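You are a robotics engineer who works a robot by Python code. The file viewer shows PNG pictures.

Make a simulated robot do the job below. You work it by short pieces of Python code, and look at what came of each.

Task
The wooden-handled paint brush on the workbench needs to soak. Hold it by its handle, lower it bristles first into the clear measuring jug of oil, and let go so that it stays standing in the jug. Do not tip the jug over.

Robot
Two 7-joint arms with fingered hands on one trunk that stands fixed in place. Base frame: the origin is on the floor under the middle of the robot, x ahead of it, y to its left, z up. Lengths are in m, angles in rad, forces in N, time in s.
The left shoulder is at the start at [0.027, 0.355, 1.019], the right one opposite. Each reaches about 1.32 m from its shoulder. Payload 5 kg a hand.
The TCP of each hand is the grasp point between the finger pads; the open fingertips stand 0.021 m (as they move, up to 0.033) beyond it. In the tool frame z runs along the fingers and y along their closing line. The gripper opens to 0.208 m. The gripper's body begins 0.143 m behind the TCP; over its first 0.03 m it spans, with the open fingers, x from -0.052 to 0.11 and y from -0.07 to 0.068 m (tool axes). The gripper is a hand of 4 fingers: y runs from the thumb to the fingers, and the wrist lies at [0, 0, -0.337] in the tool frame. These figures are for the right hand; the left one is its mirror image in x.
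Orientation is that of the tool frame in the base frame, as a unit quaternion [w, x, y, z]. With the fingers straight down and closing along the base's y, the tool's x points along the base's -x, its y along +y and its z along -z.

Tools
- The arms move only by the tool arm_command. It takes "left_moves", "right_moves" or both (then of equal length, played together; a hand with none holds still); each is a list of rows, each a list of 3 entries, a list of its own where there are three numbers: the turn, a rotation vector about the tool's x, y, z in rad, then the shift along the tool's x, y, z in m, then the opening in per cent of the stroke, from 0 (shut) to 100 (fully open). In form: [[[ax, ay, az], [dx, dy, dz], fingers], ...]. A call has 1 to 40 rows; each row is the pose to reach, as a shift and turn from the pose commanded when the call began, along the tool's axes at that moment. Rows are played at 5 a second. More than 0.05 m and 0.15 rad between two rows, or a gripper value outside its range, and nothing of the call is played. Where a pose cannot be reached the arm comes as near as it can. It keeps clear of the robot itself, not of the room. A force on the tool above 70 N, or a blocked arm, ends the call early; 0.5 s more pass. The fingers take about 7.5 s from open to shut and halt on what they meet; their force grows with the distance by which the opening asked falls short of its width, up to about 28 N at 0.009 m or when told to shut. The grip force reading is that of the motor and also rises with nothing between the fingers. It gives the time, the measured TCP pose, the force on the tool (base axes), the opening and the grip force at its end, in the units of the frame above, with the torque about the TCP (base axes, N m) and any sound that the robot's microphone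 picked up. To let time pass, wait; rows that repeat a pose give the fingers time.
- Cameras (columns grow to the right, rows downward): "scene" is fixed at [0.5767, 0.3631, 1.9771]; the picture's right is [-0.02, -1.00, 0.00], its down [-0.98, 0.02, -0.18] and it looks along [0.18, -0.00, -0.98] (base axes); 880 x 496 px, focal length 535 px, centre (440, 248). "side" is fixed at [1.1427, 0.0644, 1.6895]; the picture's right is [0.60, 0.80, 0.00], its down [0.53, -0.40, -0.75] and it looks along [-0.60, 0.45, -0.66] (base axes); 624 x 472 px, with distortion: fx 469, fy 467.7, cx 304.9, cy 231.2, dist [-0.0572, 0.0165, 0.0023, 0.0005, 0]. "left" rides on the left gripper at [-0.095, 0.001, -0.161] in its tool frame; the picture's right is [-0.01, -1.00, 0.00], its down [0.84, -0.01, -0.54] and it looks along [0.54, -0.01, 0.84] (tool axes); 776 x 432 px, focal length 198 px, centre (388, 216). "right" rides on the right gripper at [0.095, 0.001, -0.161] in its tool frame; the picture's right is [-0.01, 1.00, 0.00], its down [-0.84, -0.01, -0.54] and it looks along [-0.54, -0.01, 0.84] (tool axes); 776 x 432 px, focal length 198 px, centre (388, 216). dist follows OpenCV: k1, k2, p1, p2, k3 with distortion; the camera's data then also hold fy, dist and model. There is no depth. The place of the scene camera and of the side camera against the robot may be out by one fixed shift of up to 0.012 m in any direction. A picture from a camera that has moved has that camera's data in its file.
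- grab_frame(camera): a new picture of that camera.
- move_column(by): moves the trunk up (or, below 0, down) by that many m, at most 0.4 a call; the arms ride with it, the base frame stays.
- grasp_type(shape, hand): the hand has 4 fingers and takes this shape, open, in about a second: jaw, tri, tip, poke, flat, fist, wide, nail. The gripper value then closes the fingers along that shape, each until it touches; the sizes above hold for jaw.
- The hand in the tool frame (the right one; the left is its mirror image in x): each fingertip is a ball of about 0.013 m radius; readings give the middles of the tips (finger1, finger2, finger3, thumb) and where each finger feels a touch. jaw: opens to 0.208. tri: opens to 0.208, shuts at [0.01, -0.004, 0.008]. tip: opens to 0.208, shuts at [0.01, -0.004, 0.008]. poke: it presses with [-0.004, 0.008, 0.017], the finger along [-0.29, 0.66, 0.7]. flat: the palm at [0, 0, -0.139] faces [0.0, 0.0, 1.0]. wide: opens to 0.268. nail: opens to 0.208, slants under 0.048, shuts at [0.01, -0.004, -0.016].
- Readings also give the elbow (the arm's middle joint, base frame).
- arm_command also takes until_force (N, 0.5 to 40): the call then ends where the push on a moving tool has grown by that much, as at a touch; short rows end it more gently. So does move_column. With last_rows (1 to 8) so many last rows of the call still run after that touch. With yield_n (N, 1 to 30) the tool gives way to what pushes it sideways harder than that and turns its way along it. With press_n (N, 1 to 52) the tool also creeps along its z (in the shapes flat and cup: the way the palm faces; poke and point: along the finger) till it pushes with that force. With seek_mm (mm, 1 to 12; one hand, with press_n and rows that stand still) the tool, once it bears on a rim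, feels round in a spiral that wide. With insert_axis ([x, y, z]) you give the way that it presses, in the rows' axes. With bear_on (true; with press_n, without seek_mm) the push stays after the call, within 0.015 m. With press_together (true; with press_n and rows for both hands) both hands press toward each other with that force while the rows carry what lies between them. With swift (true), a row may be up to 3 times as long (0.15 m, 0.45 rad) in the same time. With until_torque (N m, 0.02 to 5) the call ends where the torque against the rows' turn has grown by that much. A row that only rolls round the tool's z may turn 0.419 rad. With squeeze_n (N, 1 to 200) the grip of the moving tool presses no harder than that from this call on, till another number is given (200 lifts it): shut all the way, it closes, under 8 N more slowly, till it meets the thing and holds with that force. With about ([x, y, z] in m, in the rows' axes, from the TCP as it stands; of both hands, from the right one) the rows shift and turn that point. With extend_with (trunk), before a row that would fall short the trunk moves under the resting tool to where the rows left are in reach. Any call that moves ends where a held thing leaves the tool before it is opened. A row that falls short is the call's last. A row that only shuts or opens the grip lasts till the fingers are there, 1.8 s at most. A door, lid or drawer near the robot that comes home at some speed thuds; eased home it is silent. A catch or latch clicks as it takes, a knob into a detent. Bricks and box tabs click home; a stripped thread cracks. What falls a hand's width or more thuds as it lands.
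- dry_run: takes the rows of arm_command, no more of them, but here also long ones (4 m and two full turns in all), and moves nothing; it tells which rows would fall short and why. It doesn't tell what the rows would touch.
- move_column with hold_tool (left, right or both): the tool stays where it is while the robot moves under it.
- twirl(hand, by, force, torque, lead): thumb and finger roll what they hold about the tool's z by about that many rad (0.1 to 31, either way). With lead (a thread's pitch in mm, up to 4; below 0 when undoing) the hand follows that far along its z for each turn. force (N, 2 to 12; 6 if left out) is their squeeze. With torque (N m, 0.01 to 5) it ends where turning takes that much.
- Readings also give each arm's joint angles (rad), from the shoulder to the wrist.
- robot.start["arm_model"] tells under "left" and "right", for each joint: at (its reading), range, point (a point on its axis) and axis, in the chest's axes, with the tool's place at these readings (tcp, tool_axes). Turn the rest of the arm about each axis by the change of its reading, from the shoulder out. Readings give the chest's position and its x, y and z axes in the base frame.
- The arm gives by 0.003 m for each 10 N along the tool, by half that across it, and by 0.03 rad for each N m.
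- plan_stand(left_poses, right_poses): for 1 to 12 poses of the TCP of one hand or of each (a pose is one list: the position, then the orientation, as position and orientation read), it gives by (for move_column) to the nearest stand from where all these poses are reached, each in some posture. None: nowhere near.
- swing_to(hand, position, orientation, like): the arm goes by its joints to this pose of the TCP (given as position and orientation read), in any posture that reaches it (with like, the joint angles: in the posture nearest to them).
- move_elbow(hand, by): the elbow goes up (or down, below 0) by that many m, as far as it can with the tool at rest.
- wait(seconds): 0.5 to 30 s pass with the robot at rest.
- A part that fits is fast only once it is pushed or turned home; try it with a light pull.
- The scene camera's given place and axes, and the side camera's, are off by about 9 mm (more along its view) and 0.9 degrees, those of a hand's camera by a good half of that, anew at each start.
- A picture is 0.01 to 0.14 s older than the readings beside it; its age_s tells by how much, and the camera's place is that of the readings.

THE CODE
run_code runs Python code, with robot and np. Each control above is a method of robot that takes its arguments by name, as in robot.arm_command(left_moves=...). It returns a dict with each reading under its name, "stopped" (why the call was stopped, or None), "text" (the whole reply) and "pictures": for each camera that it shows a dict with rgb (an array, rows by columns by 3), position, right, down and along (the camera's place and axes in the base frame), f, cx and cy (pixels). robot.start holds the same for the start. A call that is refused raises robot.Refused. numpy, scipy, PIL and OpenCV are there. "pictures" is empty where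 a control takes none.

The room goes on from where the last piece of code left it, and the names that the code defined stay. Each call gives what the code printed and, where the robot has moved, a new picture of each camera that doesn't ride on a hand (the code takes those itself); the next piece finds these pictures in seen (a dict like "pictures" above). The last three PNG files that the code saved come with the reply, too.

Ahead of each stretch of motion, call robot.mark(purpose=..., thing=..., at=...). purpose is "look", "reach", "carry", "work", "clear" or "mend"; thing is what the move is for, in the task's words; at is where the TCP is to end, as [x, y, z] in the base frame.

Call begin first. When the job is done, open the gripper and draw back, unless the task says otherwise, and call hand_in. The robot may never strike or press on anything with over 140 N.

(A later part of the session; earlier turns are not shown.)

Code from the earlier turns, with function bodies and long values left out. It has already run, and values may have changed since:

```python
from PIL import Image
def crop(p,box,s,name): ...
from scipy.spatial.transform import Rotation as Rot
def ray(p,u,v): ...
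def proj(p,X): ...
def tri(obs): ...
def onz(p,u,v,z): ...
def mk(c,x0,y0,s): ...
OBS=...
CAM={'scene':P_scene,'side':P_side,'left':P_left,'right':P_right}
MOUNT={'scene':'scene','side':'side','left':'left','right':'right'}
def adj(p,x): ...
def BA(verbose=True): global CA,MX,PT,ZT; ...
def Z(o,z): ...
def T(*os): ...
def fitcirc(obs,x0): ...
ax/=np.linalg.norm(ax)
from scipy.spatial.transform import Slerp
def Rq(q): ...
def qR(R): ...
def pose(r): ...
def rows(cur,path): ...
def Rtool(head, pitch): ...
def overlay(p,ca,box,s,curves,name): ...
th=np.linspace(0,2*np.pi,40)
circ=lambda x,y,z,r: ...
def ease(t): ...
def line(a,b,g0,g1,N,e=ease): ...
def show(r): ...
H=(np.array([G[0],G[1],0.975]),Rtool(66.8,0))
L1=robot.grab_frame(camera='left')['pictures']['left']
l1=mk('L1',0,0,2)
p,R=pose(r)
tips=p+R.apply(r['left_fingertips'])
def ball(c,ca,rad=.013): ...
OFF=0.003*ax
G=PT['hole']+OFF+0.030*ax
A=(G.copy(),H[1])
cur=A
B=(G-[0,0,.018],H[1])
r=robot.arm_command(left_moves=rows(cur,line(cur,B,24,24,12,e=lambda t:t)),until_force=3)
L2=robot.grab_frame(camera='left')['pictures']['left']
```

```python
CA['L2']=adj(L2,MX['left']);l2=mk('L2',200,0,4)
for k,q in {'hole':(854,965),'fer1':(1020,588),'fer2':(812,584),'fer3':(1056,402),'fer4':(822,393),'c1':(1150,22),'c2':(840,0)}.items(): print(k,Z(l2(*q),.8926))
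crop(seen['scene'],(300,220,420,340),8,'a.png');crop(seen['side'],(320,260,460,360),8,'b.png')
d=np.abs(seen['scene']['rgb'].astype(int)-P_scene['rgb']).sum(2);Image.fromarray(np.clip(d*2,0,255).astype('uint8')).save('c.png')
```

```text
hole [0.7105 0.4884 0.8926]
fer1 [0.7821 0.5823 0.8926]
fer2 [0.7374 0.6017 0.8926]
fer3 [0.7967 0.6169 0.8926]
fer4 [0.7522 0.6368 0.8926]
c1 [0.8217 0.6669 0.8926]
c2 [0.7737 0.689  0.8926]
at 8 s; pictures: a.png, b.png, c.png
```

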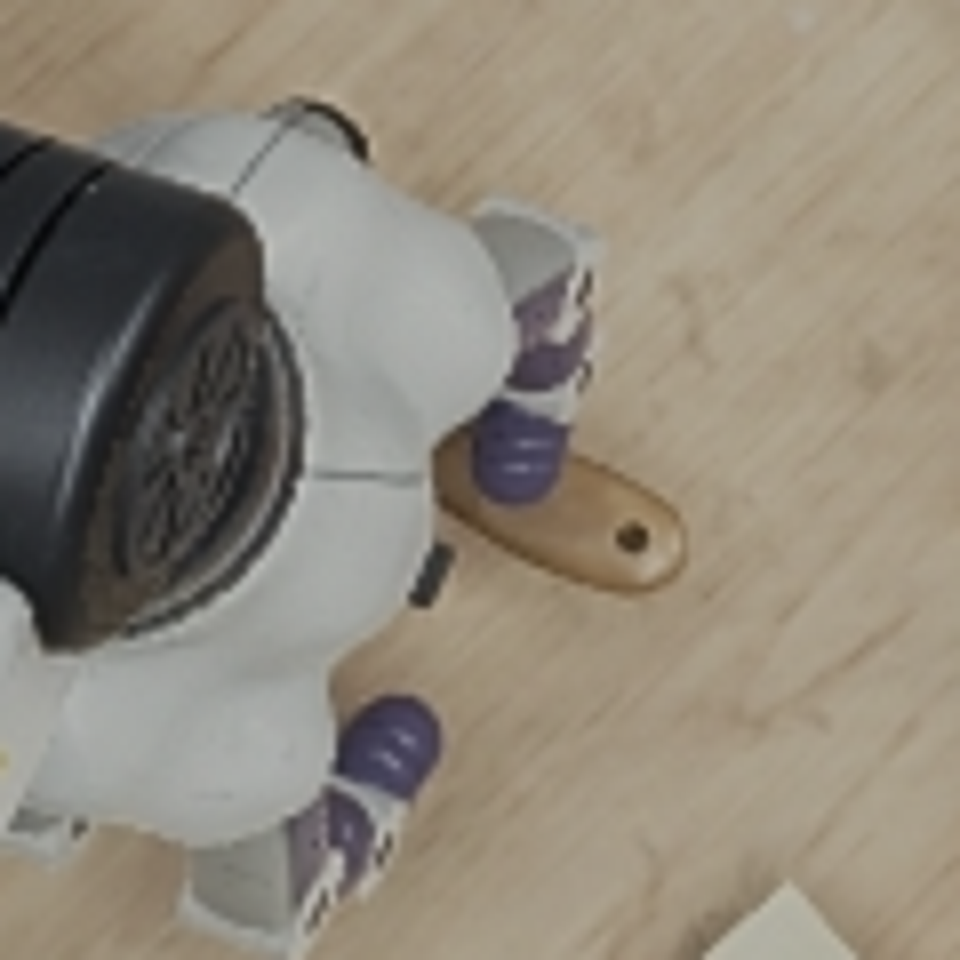

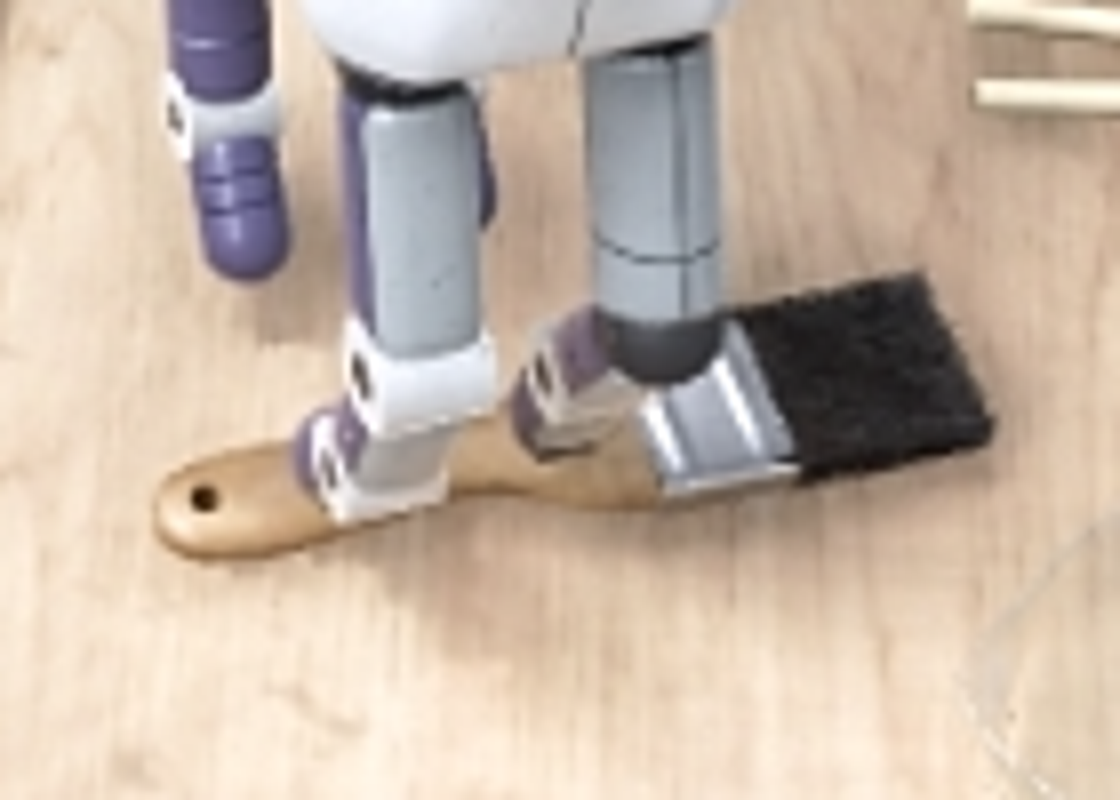

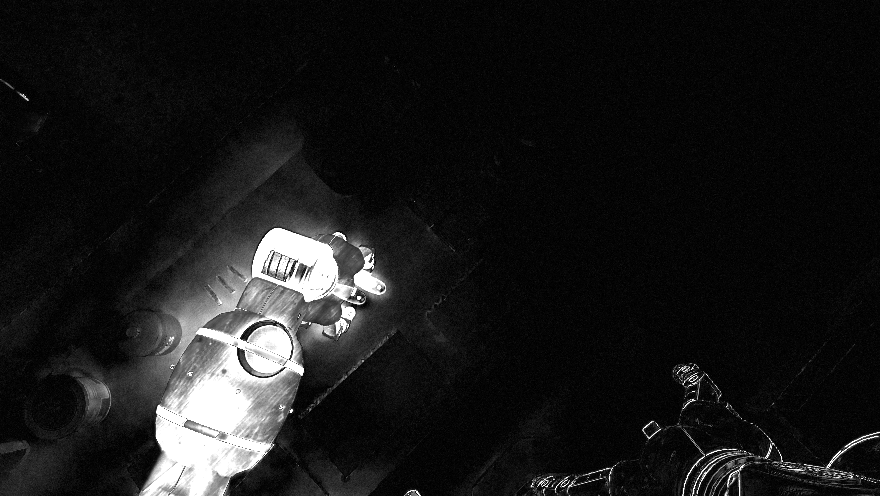

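```python
print(T(('scene',300+631/8,220+537/8),('side',320+204/8,260+498/8),l2(854,965)))
hole=Z(l2(854,965),.8926);hd0=65.2;ax=np.array([np.cos(np.radians(hd0)),np.sin(np.radians(hd0)),0]);pr=np.cross([0,0,1],ax)
cur=(np.array([G[0],G[1],0.917]),H[1])
G=hole+OFF+0.030*ax;G[2]=0.926
A=(G.copy(),Rtool(hd0,0))
robot.mark(purpose='mend',thing='paint brush handle',at=G.tolist())
up=(cur[0]+[0,0,.012],cur[1])
path=[(cur[0]+[0,0,.006],cur[1],24),(up[0],up[1],24)]+[(p+[0,0,.006*np.sin(np.pi*(i+1)/5)],R,g) for i,(p,R,g) in enumerate(line(up,A,24,24,5))]
r=robot.arm_command(left_moves=rows(cur,path));cur=A;show(r)
L3=robot.grab_frame(camera='left')['pictures']['left'];CA['L3']=adj(L3,MX['left'])
p,R=pose(r);tips=p+R.apply(r['left_fingertips']);t2=tips.copy();t2[:,2]=.8926
overlay(L3,CA['L3'],(200,0,580,300),4,[ball(t,CA['L3']) for t in t2],'a.png')
```

```text
(array([0.7107, 0.4871, 0.8916]), [np.float64(0.0008091354231465869), np.float64(0.000633858033157892), np.float64(0.00041424810748407154)])
time: 10.2
left_position: [0.7242, 0.5194, 0.9227]
left_orientation: [0.002, -0.542, 0.841, 0.003]
left_force: [-0.6, 0.2, -1.0]
left_torque: [0.03, 0.01, 0.01]
left_opening: 0.0491
left_grip_force: 0.0
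left_shape: jaw
left_fingertips: [[-0.0286, 0.0384, 0.008], [0.0287, 0.0381, 0.0076], [0.0294, -0.0379, 0.0082], [-0.029, -0.038, 0.0086]]
left_joint angles: [-0.618, 2.402, 0.616, 1.539, -0.929, 1.414, -0.002]
left_elbow: [0.2867, 0.6822, 1.3131]
left joints allow a turn about the tool's z of: [3.142, -3.142]
trunk travel left (down, up): [-0.397, 0.224]
chest position: [0.0073, -0.0006, 1.0213]
chest axes: [[0.9996, 0.0001, -0.0268], [-0.0001, 1.0, 0.0], [0.0268, 0.0, 0.9996]]
at 10 s; pictures: scene, side, a.png
```

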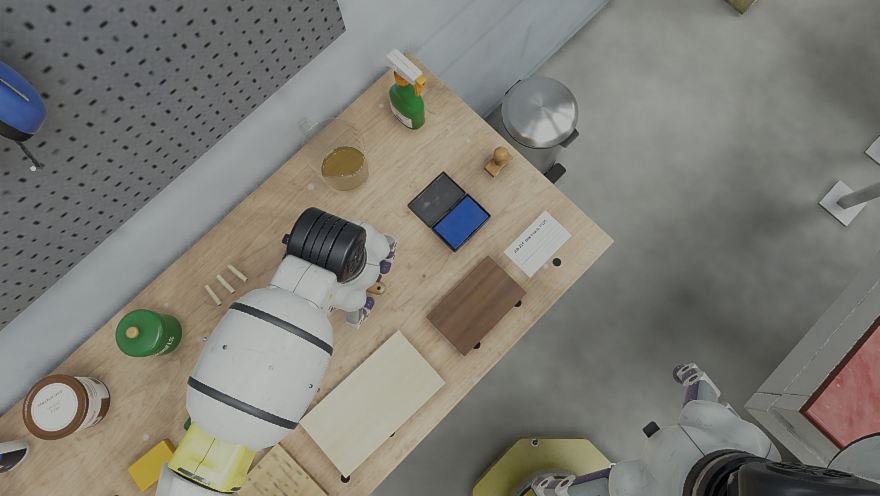

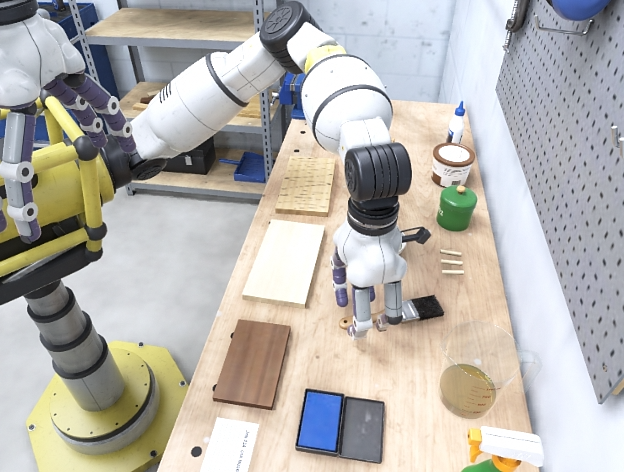

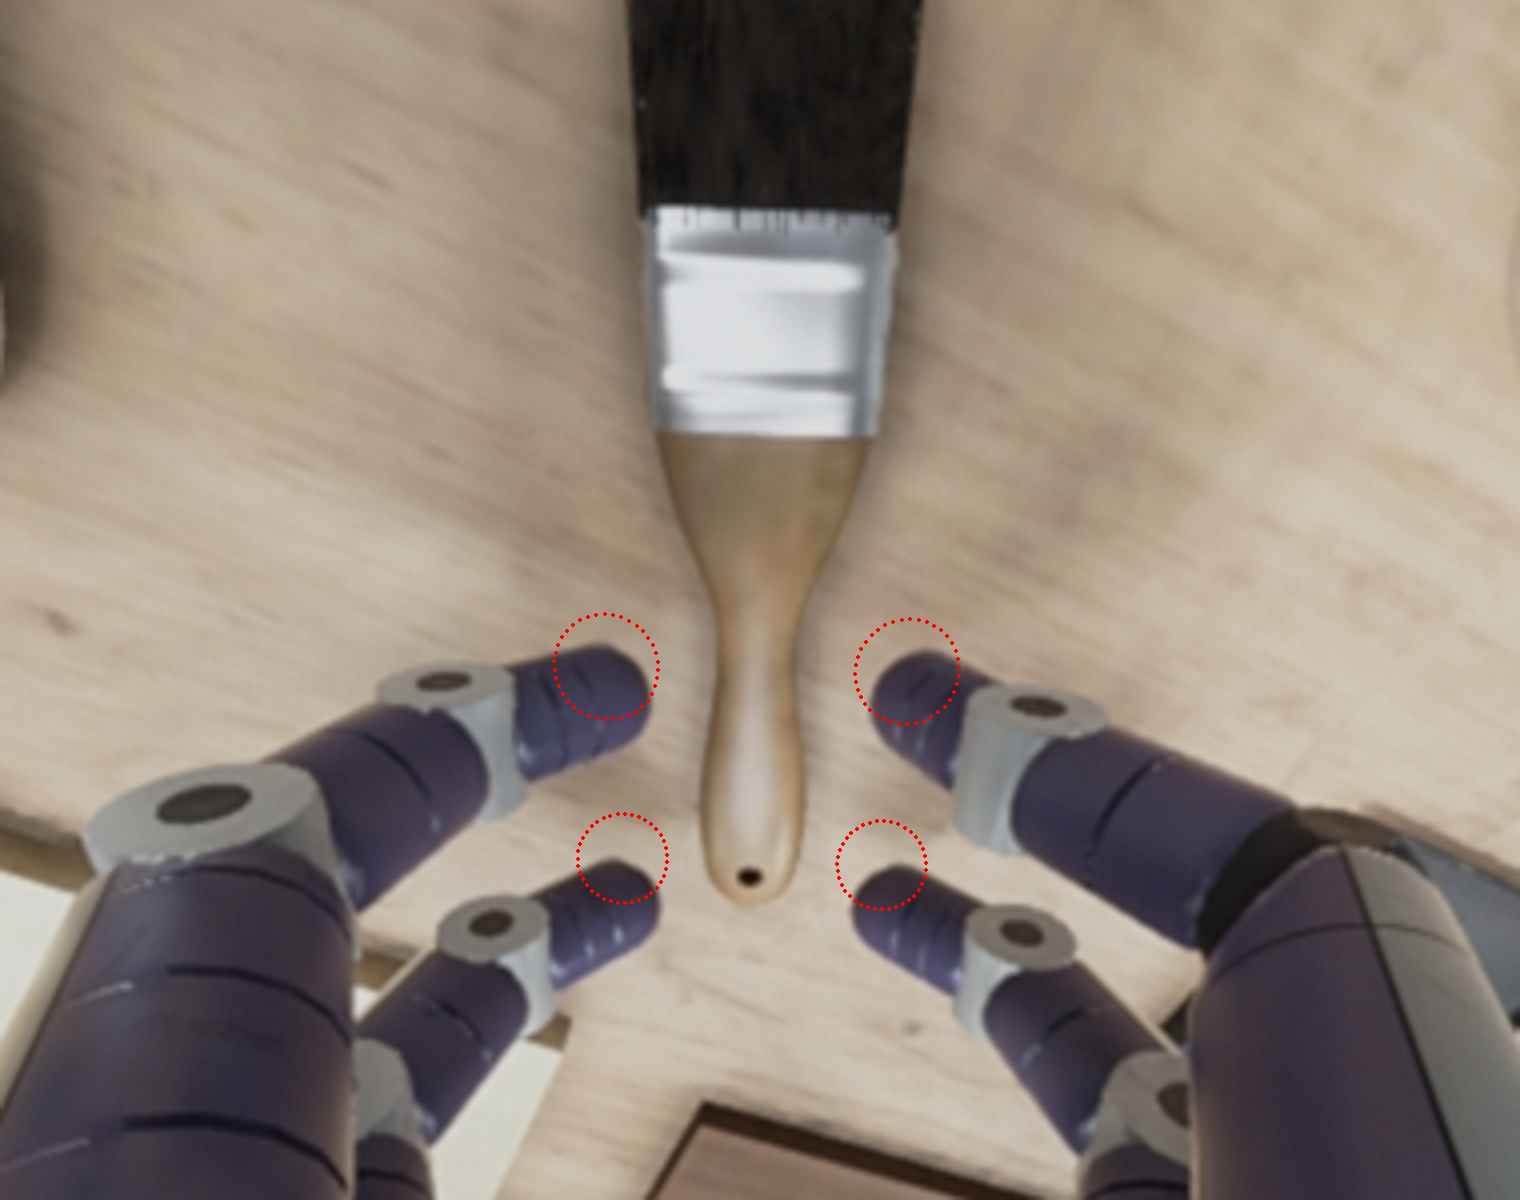

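```python
cur=(np.array([G[0],G[1],0.923]),A[1])
robot.mark(purpose='reach',thing='paint brush handle',at=[G[0],G[1],0.902])
zs=[.918,.913,.909,.9065,.905,.904,.903,.902,.901,.900,.899,.898,.897,.896]
r=robot.arm_command(left_moves=rows(cur,[(np.array([G[0],G[1],z]),cur[1],24) for z in zs]),until_force=3);show(r)
L4=robot.grab_frame(camera='left')['pictures']['left']
crop(L4,(200,0,580,300),4,'a.png')
```

```text
time: 12.5
left_position: [0.7243, 0.5213, 0.904]
left_orientation: [0.001, -0.542, 0.841, 0.002]
left_force: [0.0, 1.0, 0.9]
left_torque: [-0.01, -0.04, 0.0]
left_opening: 0.0491
left_grip_force: 0.0
left_shape: jaw
left_fingertips: [[-0.0286, 0.0384, 0.008], [0.0287, 0.0381, 0.0076], [0.0294, -0.0379, 0.0082], [-0.029, -0.038, 0.0086]]
left_touch: [-, -, [0.0366, -0.0372, 0.0234], -]
left_joint angles: [-0.632, 2.395, 0.606, 1.559, -0.939, 1.382, 0.003]
left_elbow: [0.2878, 0.6866, 1.3083]
left joints allow a turn about the tool's z of: [3.142, -3.142]
trunk travel left (down, up): [-0.398, 0.223]
chest position: [0.0073, -0.0006, 1.0213]
chest axes: [[0.9996, 0.0, -0.0268], [0.0, 1.0, 0.0], [0.0268, 0.0, 0.9996]]
stopped in row 9 (left hand): the force on the tool changed by as much as was asked; the commanded pose now lies on the row's line, as far along as the tool got
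at 12 s; pictures: scene, side, a.png
```

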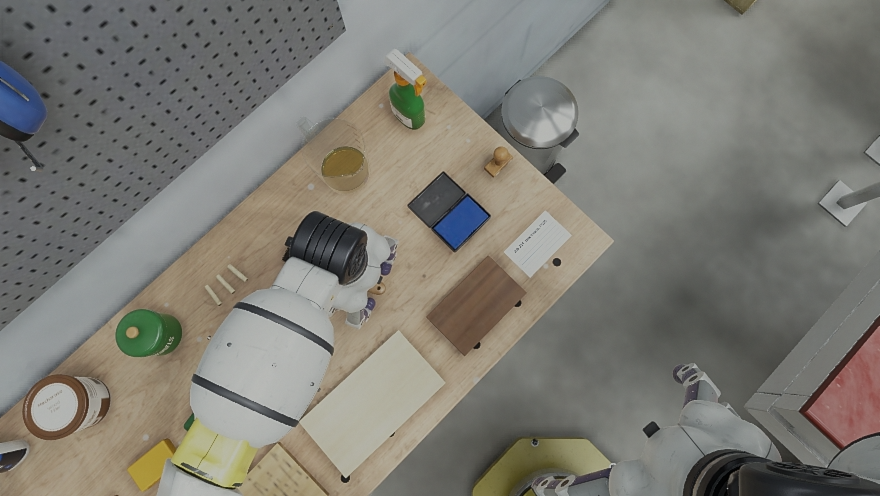

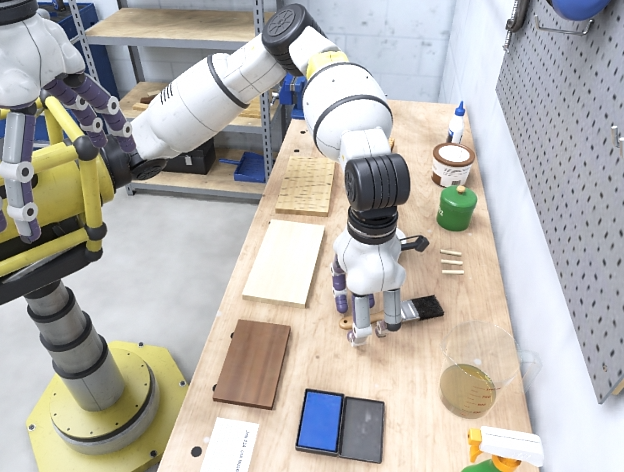

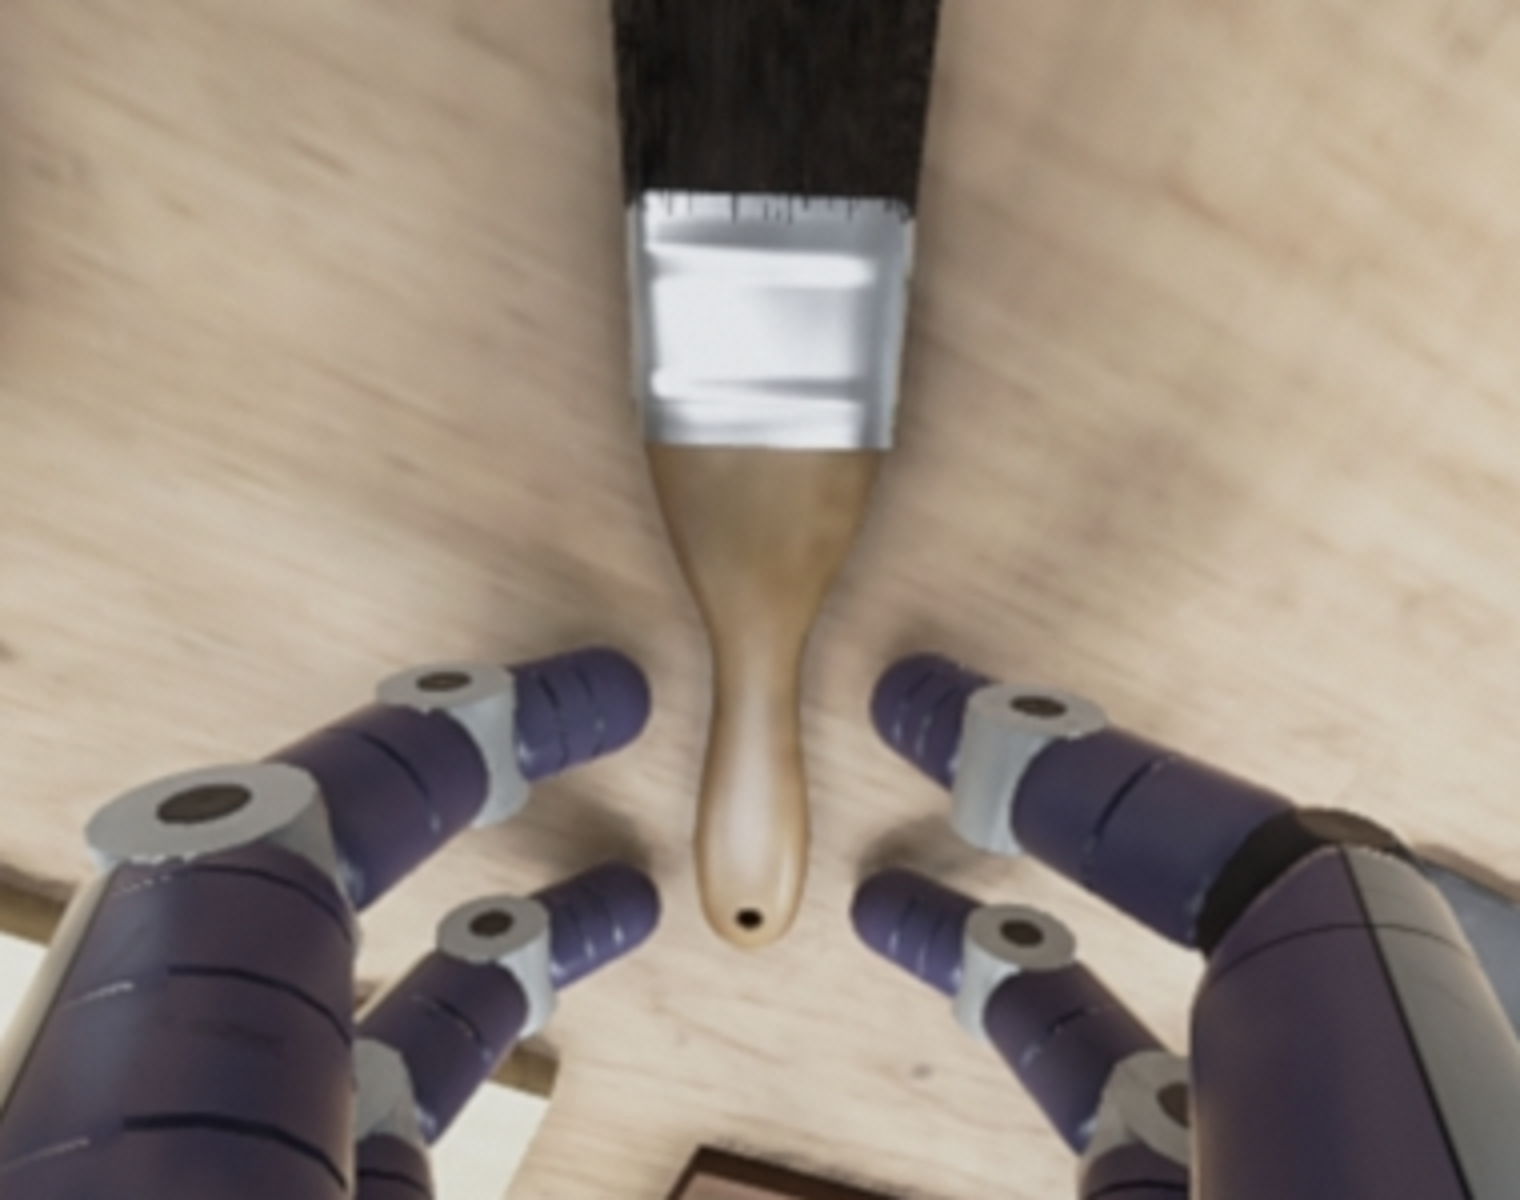

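```python
cur=(np.array([G[0],G[1],0.904]),A[1])
r=robot.arm_command(left_moves=[[[0,0,0],[0,0,0],0]]*2,squeeze_n=20);show(r)
L5=robot.grab_frame(camera='left')['pictures']['left']
crop(L5,(200,0,580,300),4,'a.png')
```

```text
time: 14.3
left_position: [0.7235, 0.5204, 0.9041]
left_orientation: [0.001, -0.541, 0.841, 0.002]
left_force: [0.1, 0.3, 0.9]
left_mean force: [-0.02, -0.02, 0.33]
left_torque: [0.02, 0.01, -0.04]
left_opening: 0.0183
left_grip_force: 4.8
left_shape: jaw
left_fingertips: [[-0.0287, 0.0214, 0.0082], [0.03, 0.0217, 0.0082], [0.0286, -0.0239, 0.0078], [-0.0302, -0.0203, 0.0078]]
left_touch: [[-0.0288, 0.0123, 0.0139], [0.0245, 0.0139, 0.0136], [0.0238, -0.0157, 0.0129], [-0.0278, -0.0111, 0.0127]]
left_joint angles: [-0.63, 2.395, 0.606, 1.56, -0.939, 1.382, 0.005]
left_elbow: [0.2898, 0.6878, 1.3092]
left joints allow a turn about the tool's z of: [3.142, -3.142]
trunk travel left (down, up): [-0.398, 0.223]
chest position: [0.0072, -0.0006, 1.0213]
chest axes: [[0.9996, 0.0, -0.0267], [0.0, 1.0, 0.0], [0.0267, 0.0, 0.9996]]
at 14 s; pictures: scene, side, a.png
```

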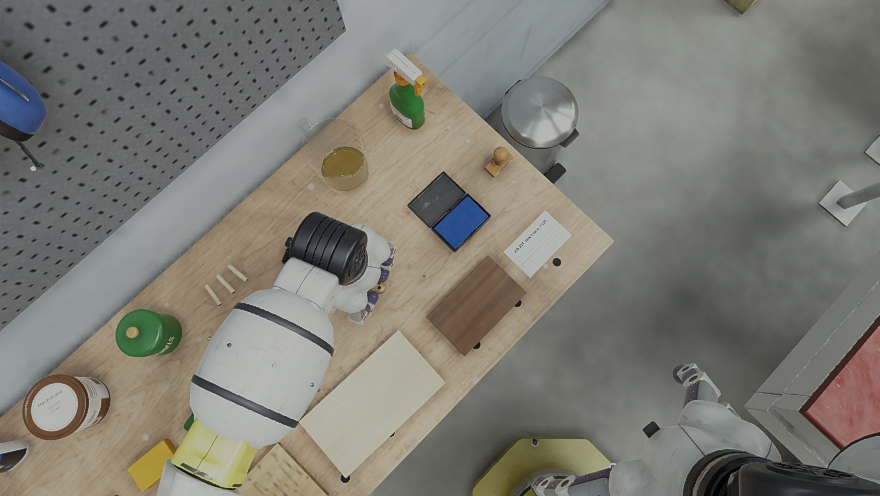

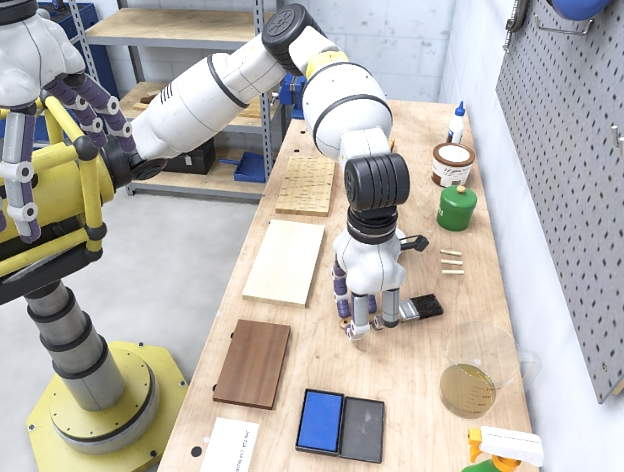

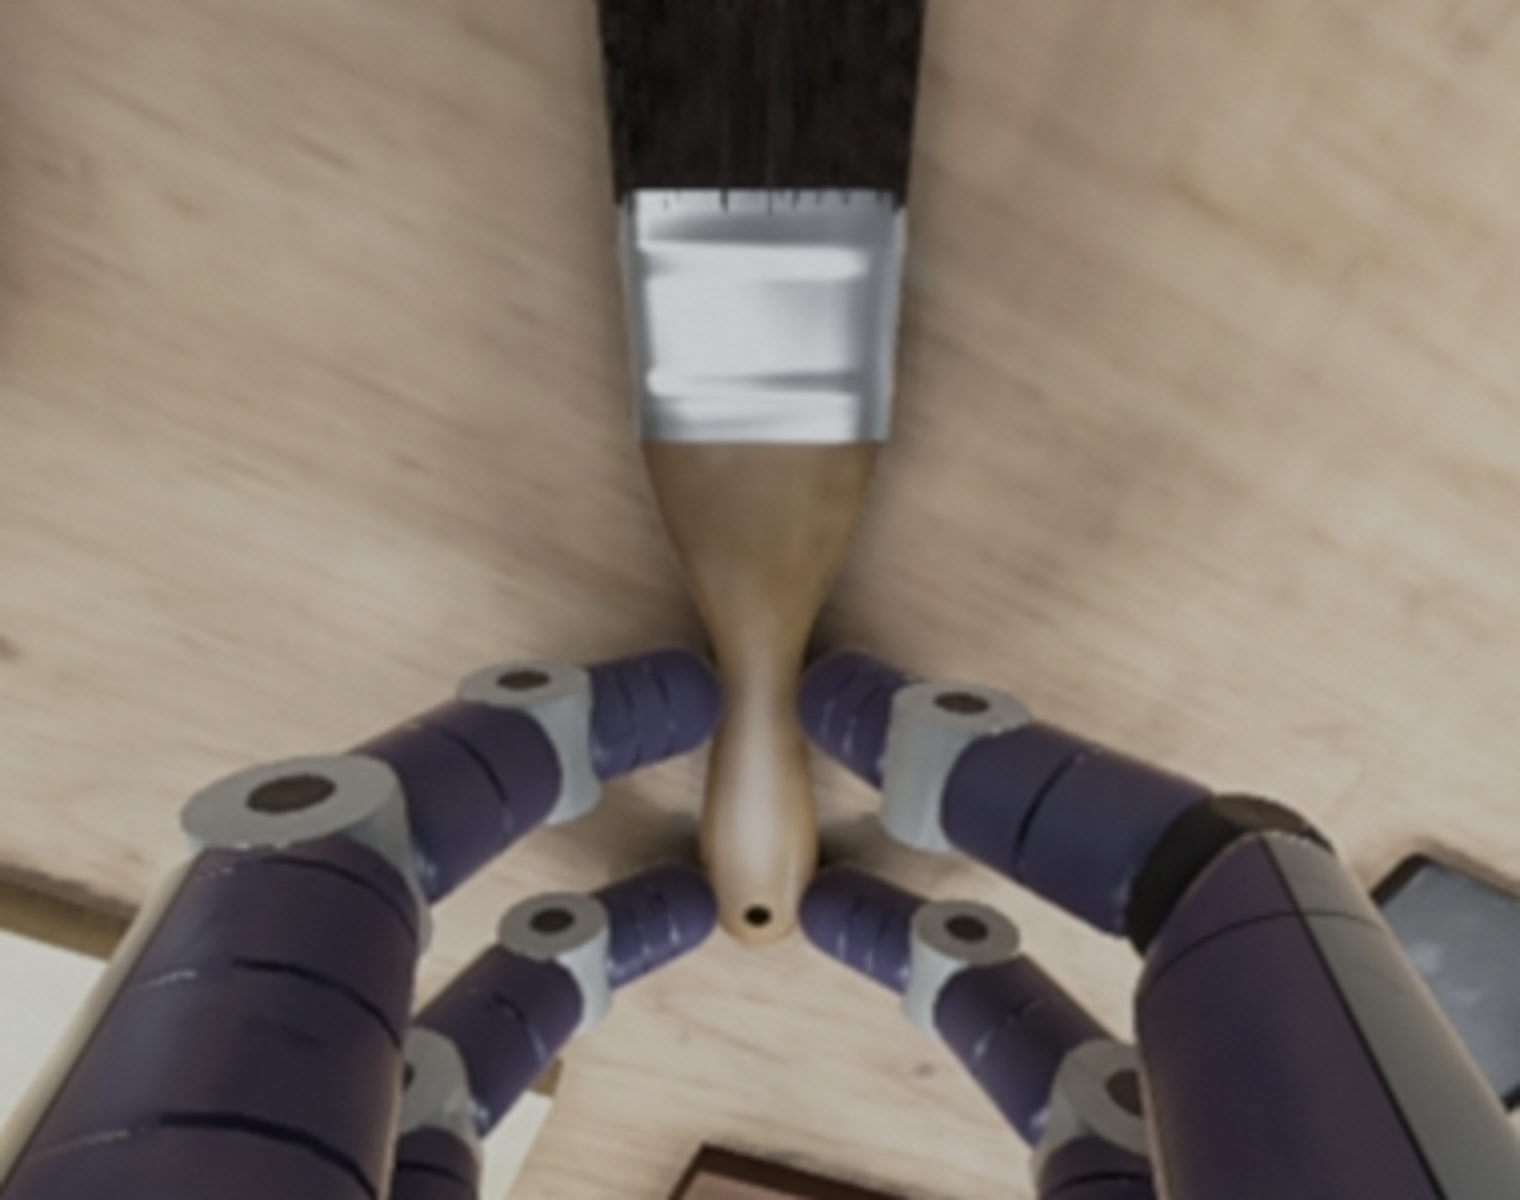

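```python
r0=robot.grab_frame(camera='left');print({k:v for k,v in r0.items() if k.startswith('left')})
A=(cur[0]+[0,0,.025],cur[1])
robot.mark(purpose='carry',thing='paint brush',at=A[0].tolist())
r=robot.arm_command(left_moves=rows(cur,[(cur[0]+[0,0,z],cur[1],0) for z in [.002,.006,.012,.019,.025]]));show(r);cur=A
L6=robot.grab_frame(camera='left')['pictures']['left']
crop(L6,(200,0,580,300),4,'a.png')
S=robot.grab_frame(camera='side')['pictures']['side'];crop(S,(320,260,460,360),8,'b.png')
```

```text
{}
time: 15.5
left_position: [0.7235, 0.5209, 0.9241]
left_orientation: [0.002, -0.538, 0.843, 0.0]
left_force: [0.3, 0.4, -0.1]
left_torque: [0.03, -0.06, -0.02]
left_opening: 0.0141
left_grip_force: 9.4
left_shape: jaw
left_fingertips: [[-0.0291, 0.0123, 0.0046], [0.0284, 0.0175, 0.0069], [0.0288, -0.0204, 0.0063], [-0.0305, -0.0134, 0.0057]]
left_touch: [-, [0.0218, 0.0137, 0.0211], [0.0221, -0.0159, 0.0211], -]
left_joint angles: [-0.613, 2.4, 0.611, 1.543, -0.925, 1.408, -0.014]
left_elbow: [0.2851, 0.682, 1.3144]
left joints allow a turn about the tool's z of: [3.142, -3.142]
trunk travel left (down, up): [-0.398, 0.223]
chest position: [0.0072, -0.0006, 1.0214]
chest axes: [[0.9996, 0.0, -0.0267], [0.0, 1.0, -0.0001], [0.0267, 0.0001, 0.9996]]
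stopped in row 5 (left hand): the held thing left the tool; the commanded pose is now the measured one
at 17 s; pictures: scene, side, a.png, b.png
```

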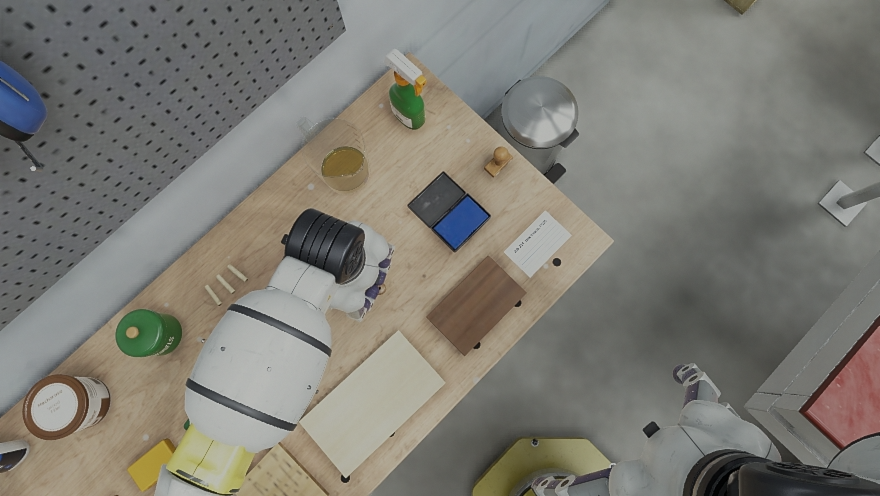

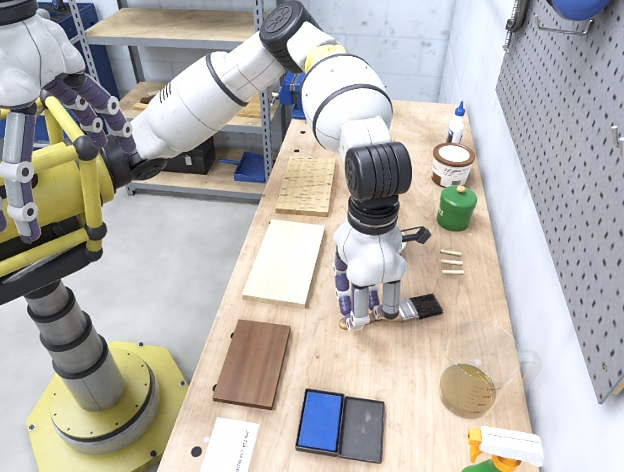

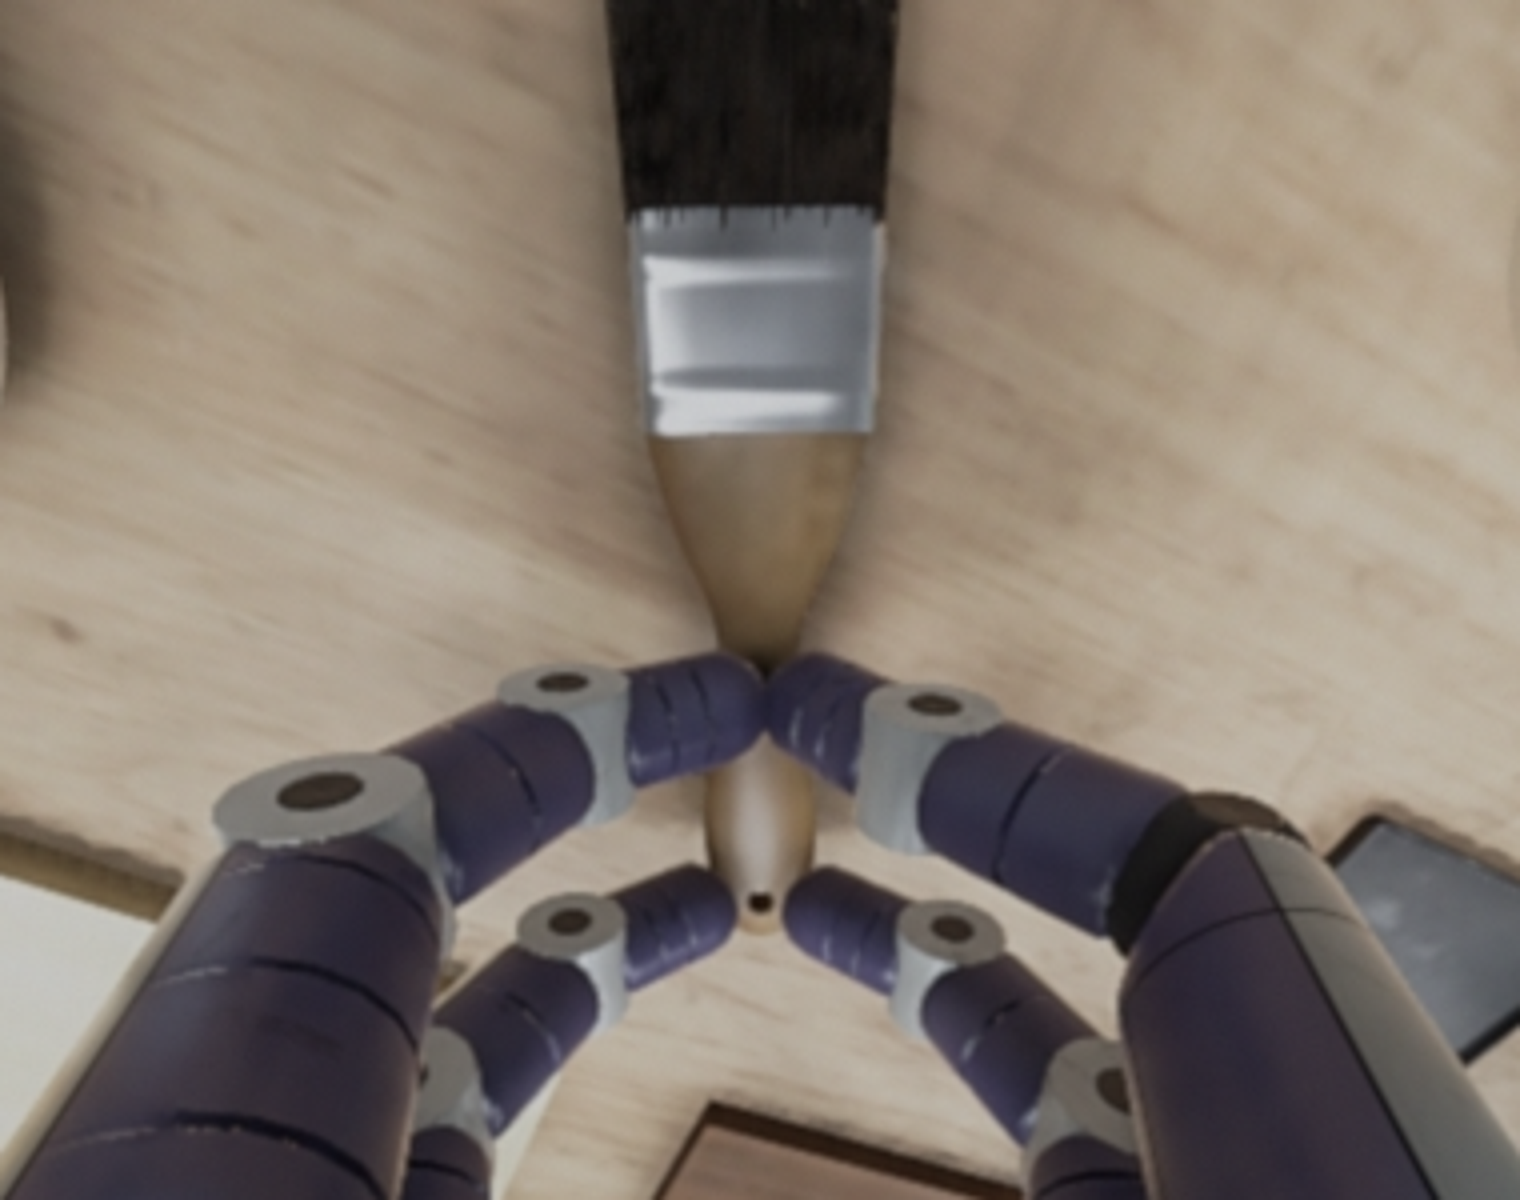

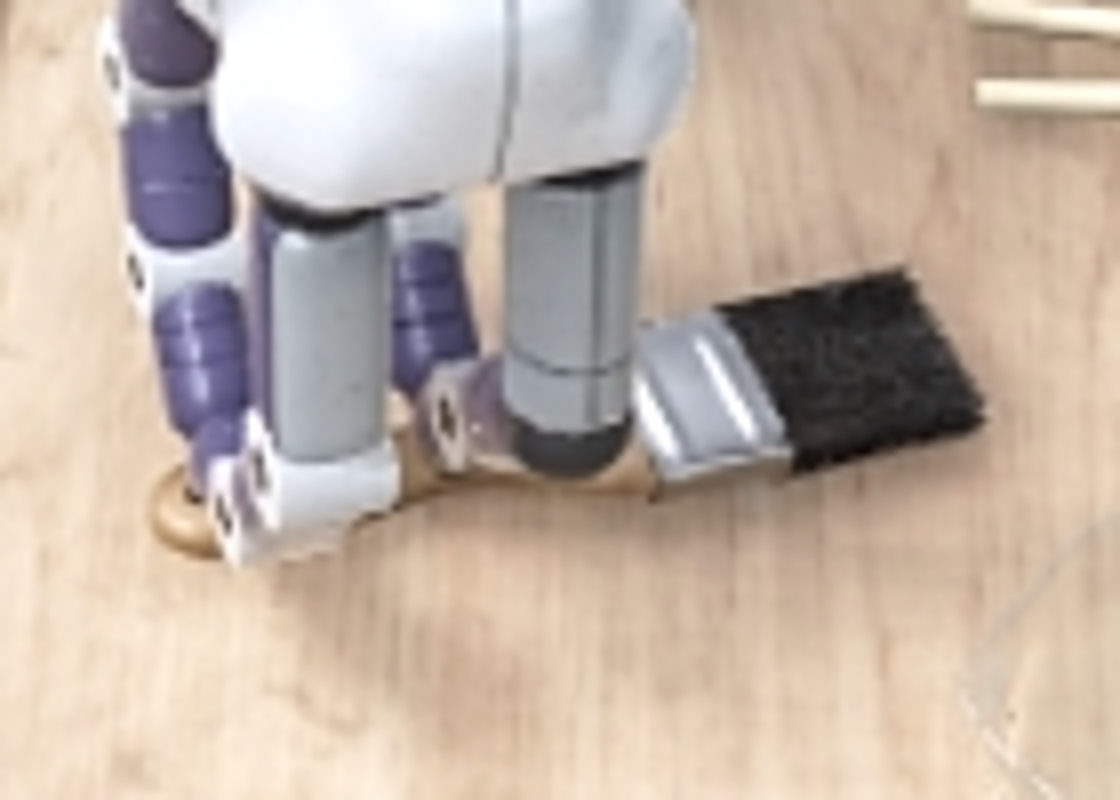

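```python
cur=pose(r)
robot.mark(purpose='mend',thing='paint brush handle',at=(cur[0]).tolist())
path=[(cur[0]+[0,0,z],cur[1],g) for z,g in [(-.004,0),(-.008,0),(-.008,18),(-.004,22),(0,26)]]
r=robot.arm_command(left_moves=rows(cur,path));show(r)
r=robot.grasp_type(shape='nail',hand='left');show(r)
L7=robot.grab_frame(camera='left')['pictures']['left']
crop(L7,(0,0,776,432),2,'a.png')
```

```text
time: 18.7
left_position: [0.7234, 0.5208, 0.9244]
left_orientation: [0.002, -0.538, 0.843, 0.0]
left_force: [-0.4, 0.0, -1.3]
left_torque: [0.0, -0.04, -0.02]
left_opening: 0.0545
left_grip_force: 0.1
left_shape: jaw
left_fingertips: [[-0.0292, 0.039, 0.0091], [0.0294, 0.0402, 0.0084], [0.0294, -0.0399, 0.0089], [-0.0308, -0.0399, 0.008]]
left_joint angles: [-0.611, 2.4, 0.607, 1.543, -0.923, 1.408, -0.014]
left_elbow: [0.2851, 0.682, 1.3144]
left joints allow a turn about the tool's z of: [3.142, -3.142]
trunk travel left (down, up): [-0.398, 0.223]
chest position: [0.0072, -0.0006, 1.0213]
chest axes: [[0.9996, 0.0, -0.0267], [0.0, 1.0, 0.0], [0.0267, 0.0, 0.9996]]
time: 19.6
left_position: [0.7234, 0.5209, 0.9243]
left_orientation: [0.002, -0.538, 0.843, 0.001]
left_force: [-0.1, -0.6, -0.2]
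left_torque: [0.0, 0.04, 0.0]
left_opening: 0.192
left_grip_force: 0.2
left_shape: nail
left_fingertips: [[-0.0291, 0.1144, 0.009], [0.0292, 0.1152, 0.0091], [0.0296, -0.115, 0.0081], [-0.0305, -0.1138, 0.009]]
left_joint angles: [-0.611, 2.402, 0.607, 1.543, -0.923, 1.408, -0.014]
left_elbow: [0.2801, 0.6851, 1.3151]
trunk travel left (down, up): [-0.398, 0.223]
chest position: [0.0073, -0.0006, 1.0213]
chest axes: [[0.9996, 0.0, -0.0268], [0.0, 1.0, 0.0], [0.0268, 0.0, 0.9996]]
at 20 s; pictures: scene, side, a.png
```

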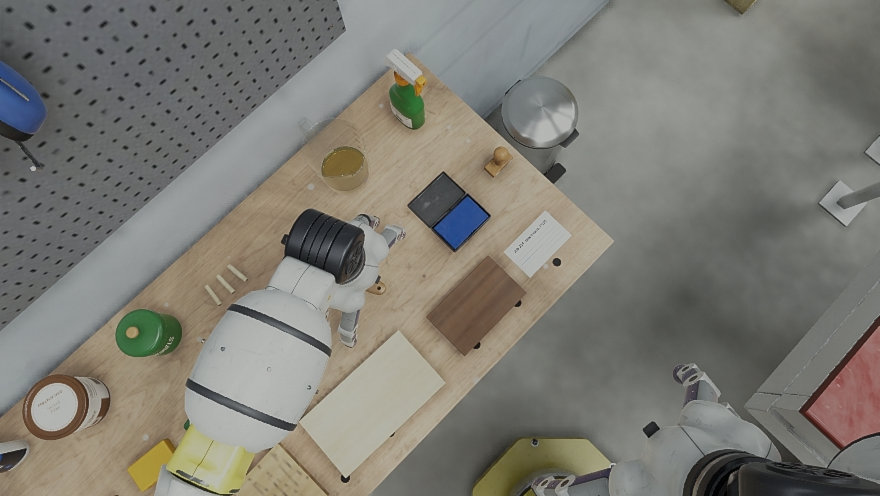

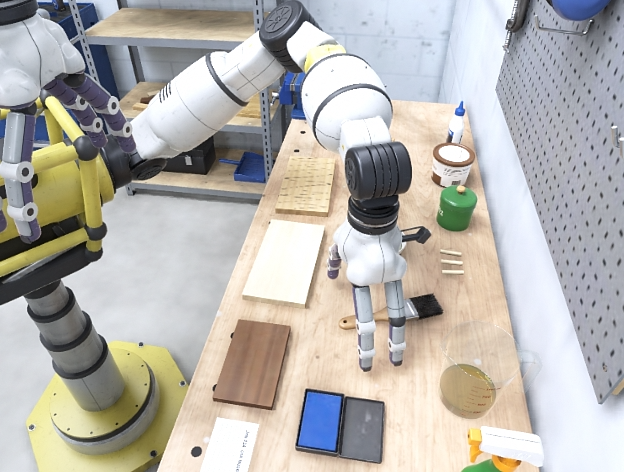

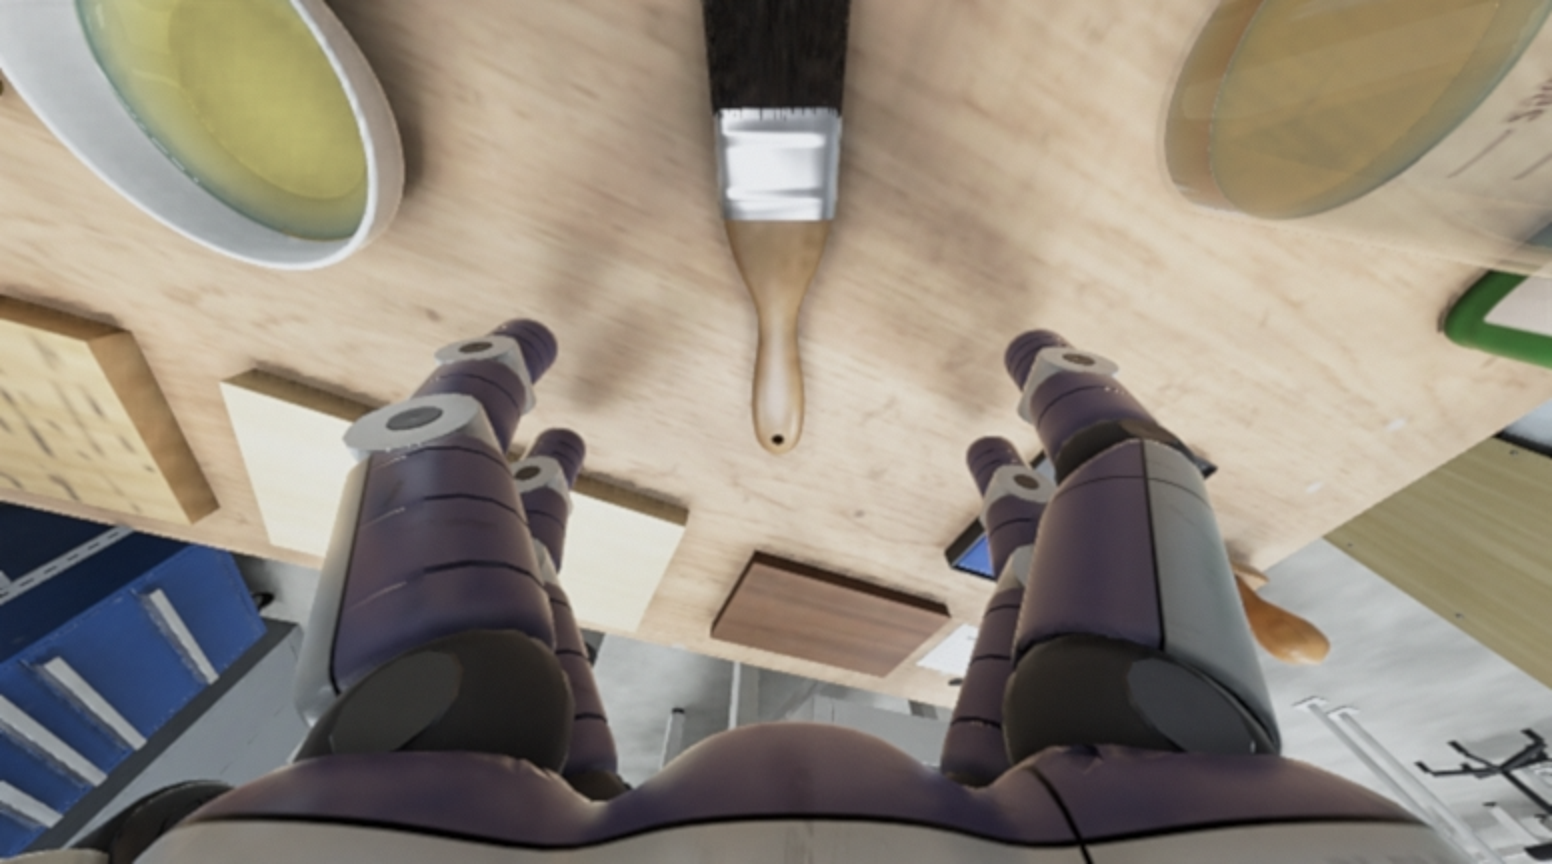

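```python
robot.mark(purpose='mend',thing='paint brush handle',at=(cur[0]).tolist())
r=robot.arm_command(left_moves=[[[0,0,0],[0,0,0],g] for g in [80,60,40,21]]);show(r)
L8=robot.grab_frame(camera='left')['pictures']['left']
crop(L8,(0,0,776,432),2,'a.png')
S=robot.grab_frame(camera='side')['pictures']['side'];crop(S,(310,250,460,380),8,'b.png')
S=robot.grab_frame(camera='scene')['pictures']['scene'];crop(S,(310,210,430,360),7,'c.png')
```

```text
time: 24.5
left_position: [0.7234, 0.5209, 0.9242]
left_orientation: [0.002, -0.538, 0.843, 0.001]
left_force: [-0.3, -0.1, 0.4]
left_mean force: [0.02, 0.06, 0.11]
left_torque: [0.01, -0.03, -0.01]
left_opening: 0.0439
left_grip_force: 0.1
left_shape: nail
left_fingertips: [[-0.0289, 0.0332, -0.0156], [0.0291, 0.0349, -0.0162], [0.0287, -0.0344, -0.0164], [-0.0296, -0.0351, -0.0148]]
left_joint angles: [-0.611, 2.402, 0.607, 1.543, -0.923, 1.408, -0.014]
left_elbow: [0.2801, 0.6851, 1.3151]
left joints allow a turn about the tool's z of: [3.142, -3.142]
trunk travel left (down, up): [-0.398, 0.223]
chest position: [0.0073, -0.0006, 1.0213]
chest axes: [[0.9996, 0.0, -0.0268], [0.0, 1.0, 0.0], [0.0268, 0.0, 0.9996]]
at 25 s; pictures: scene, side, a.png, b.png, c.png
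```

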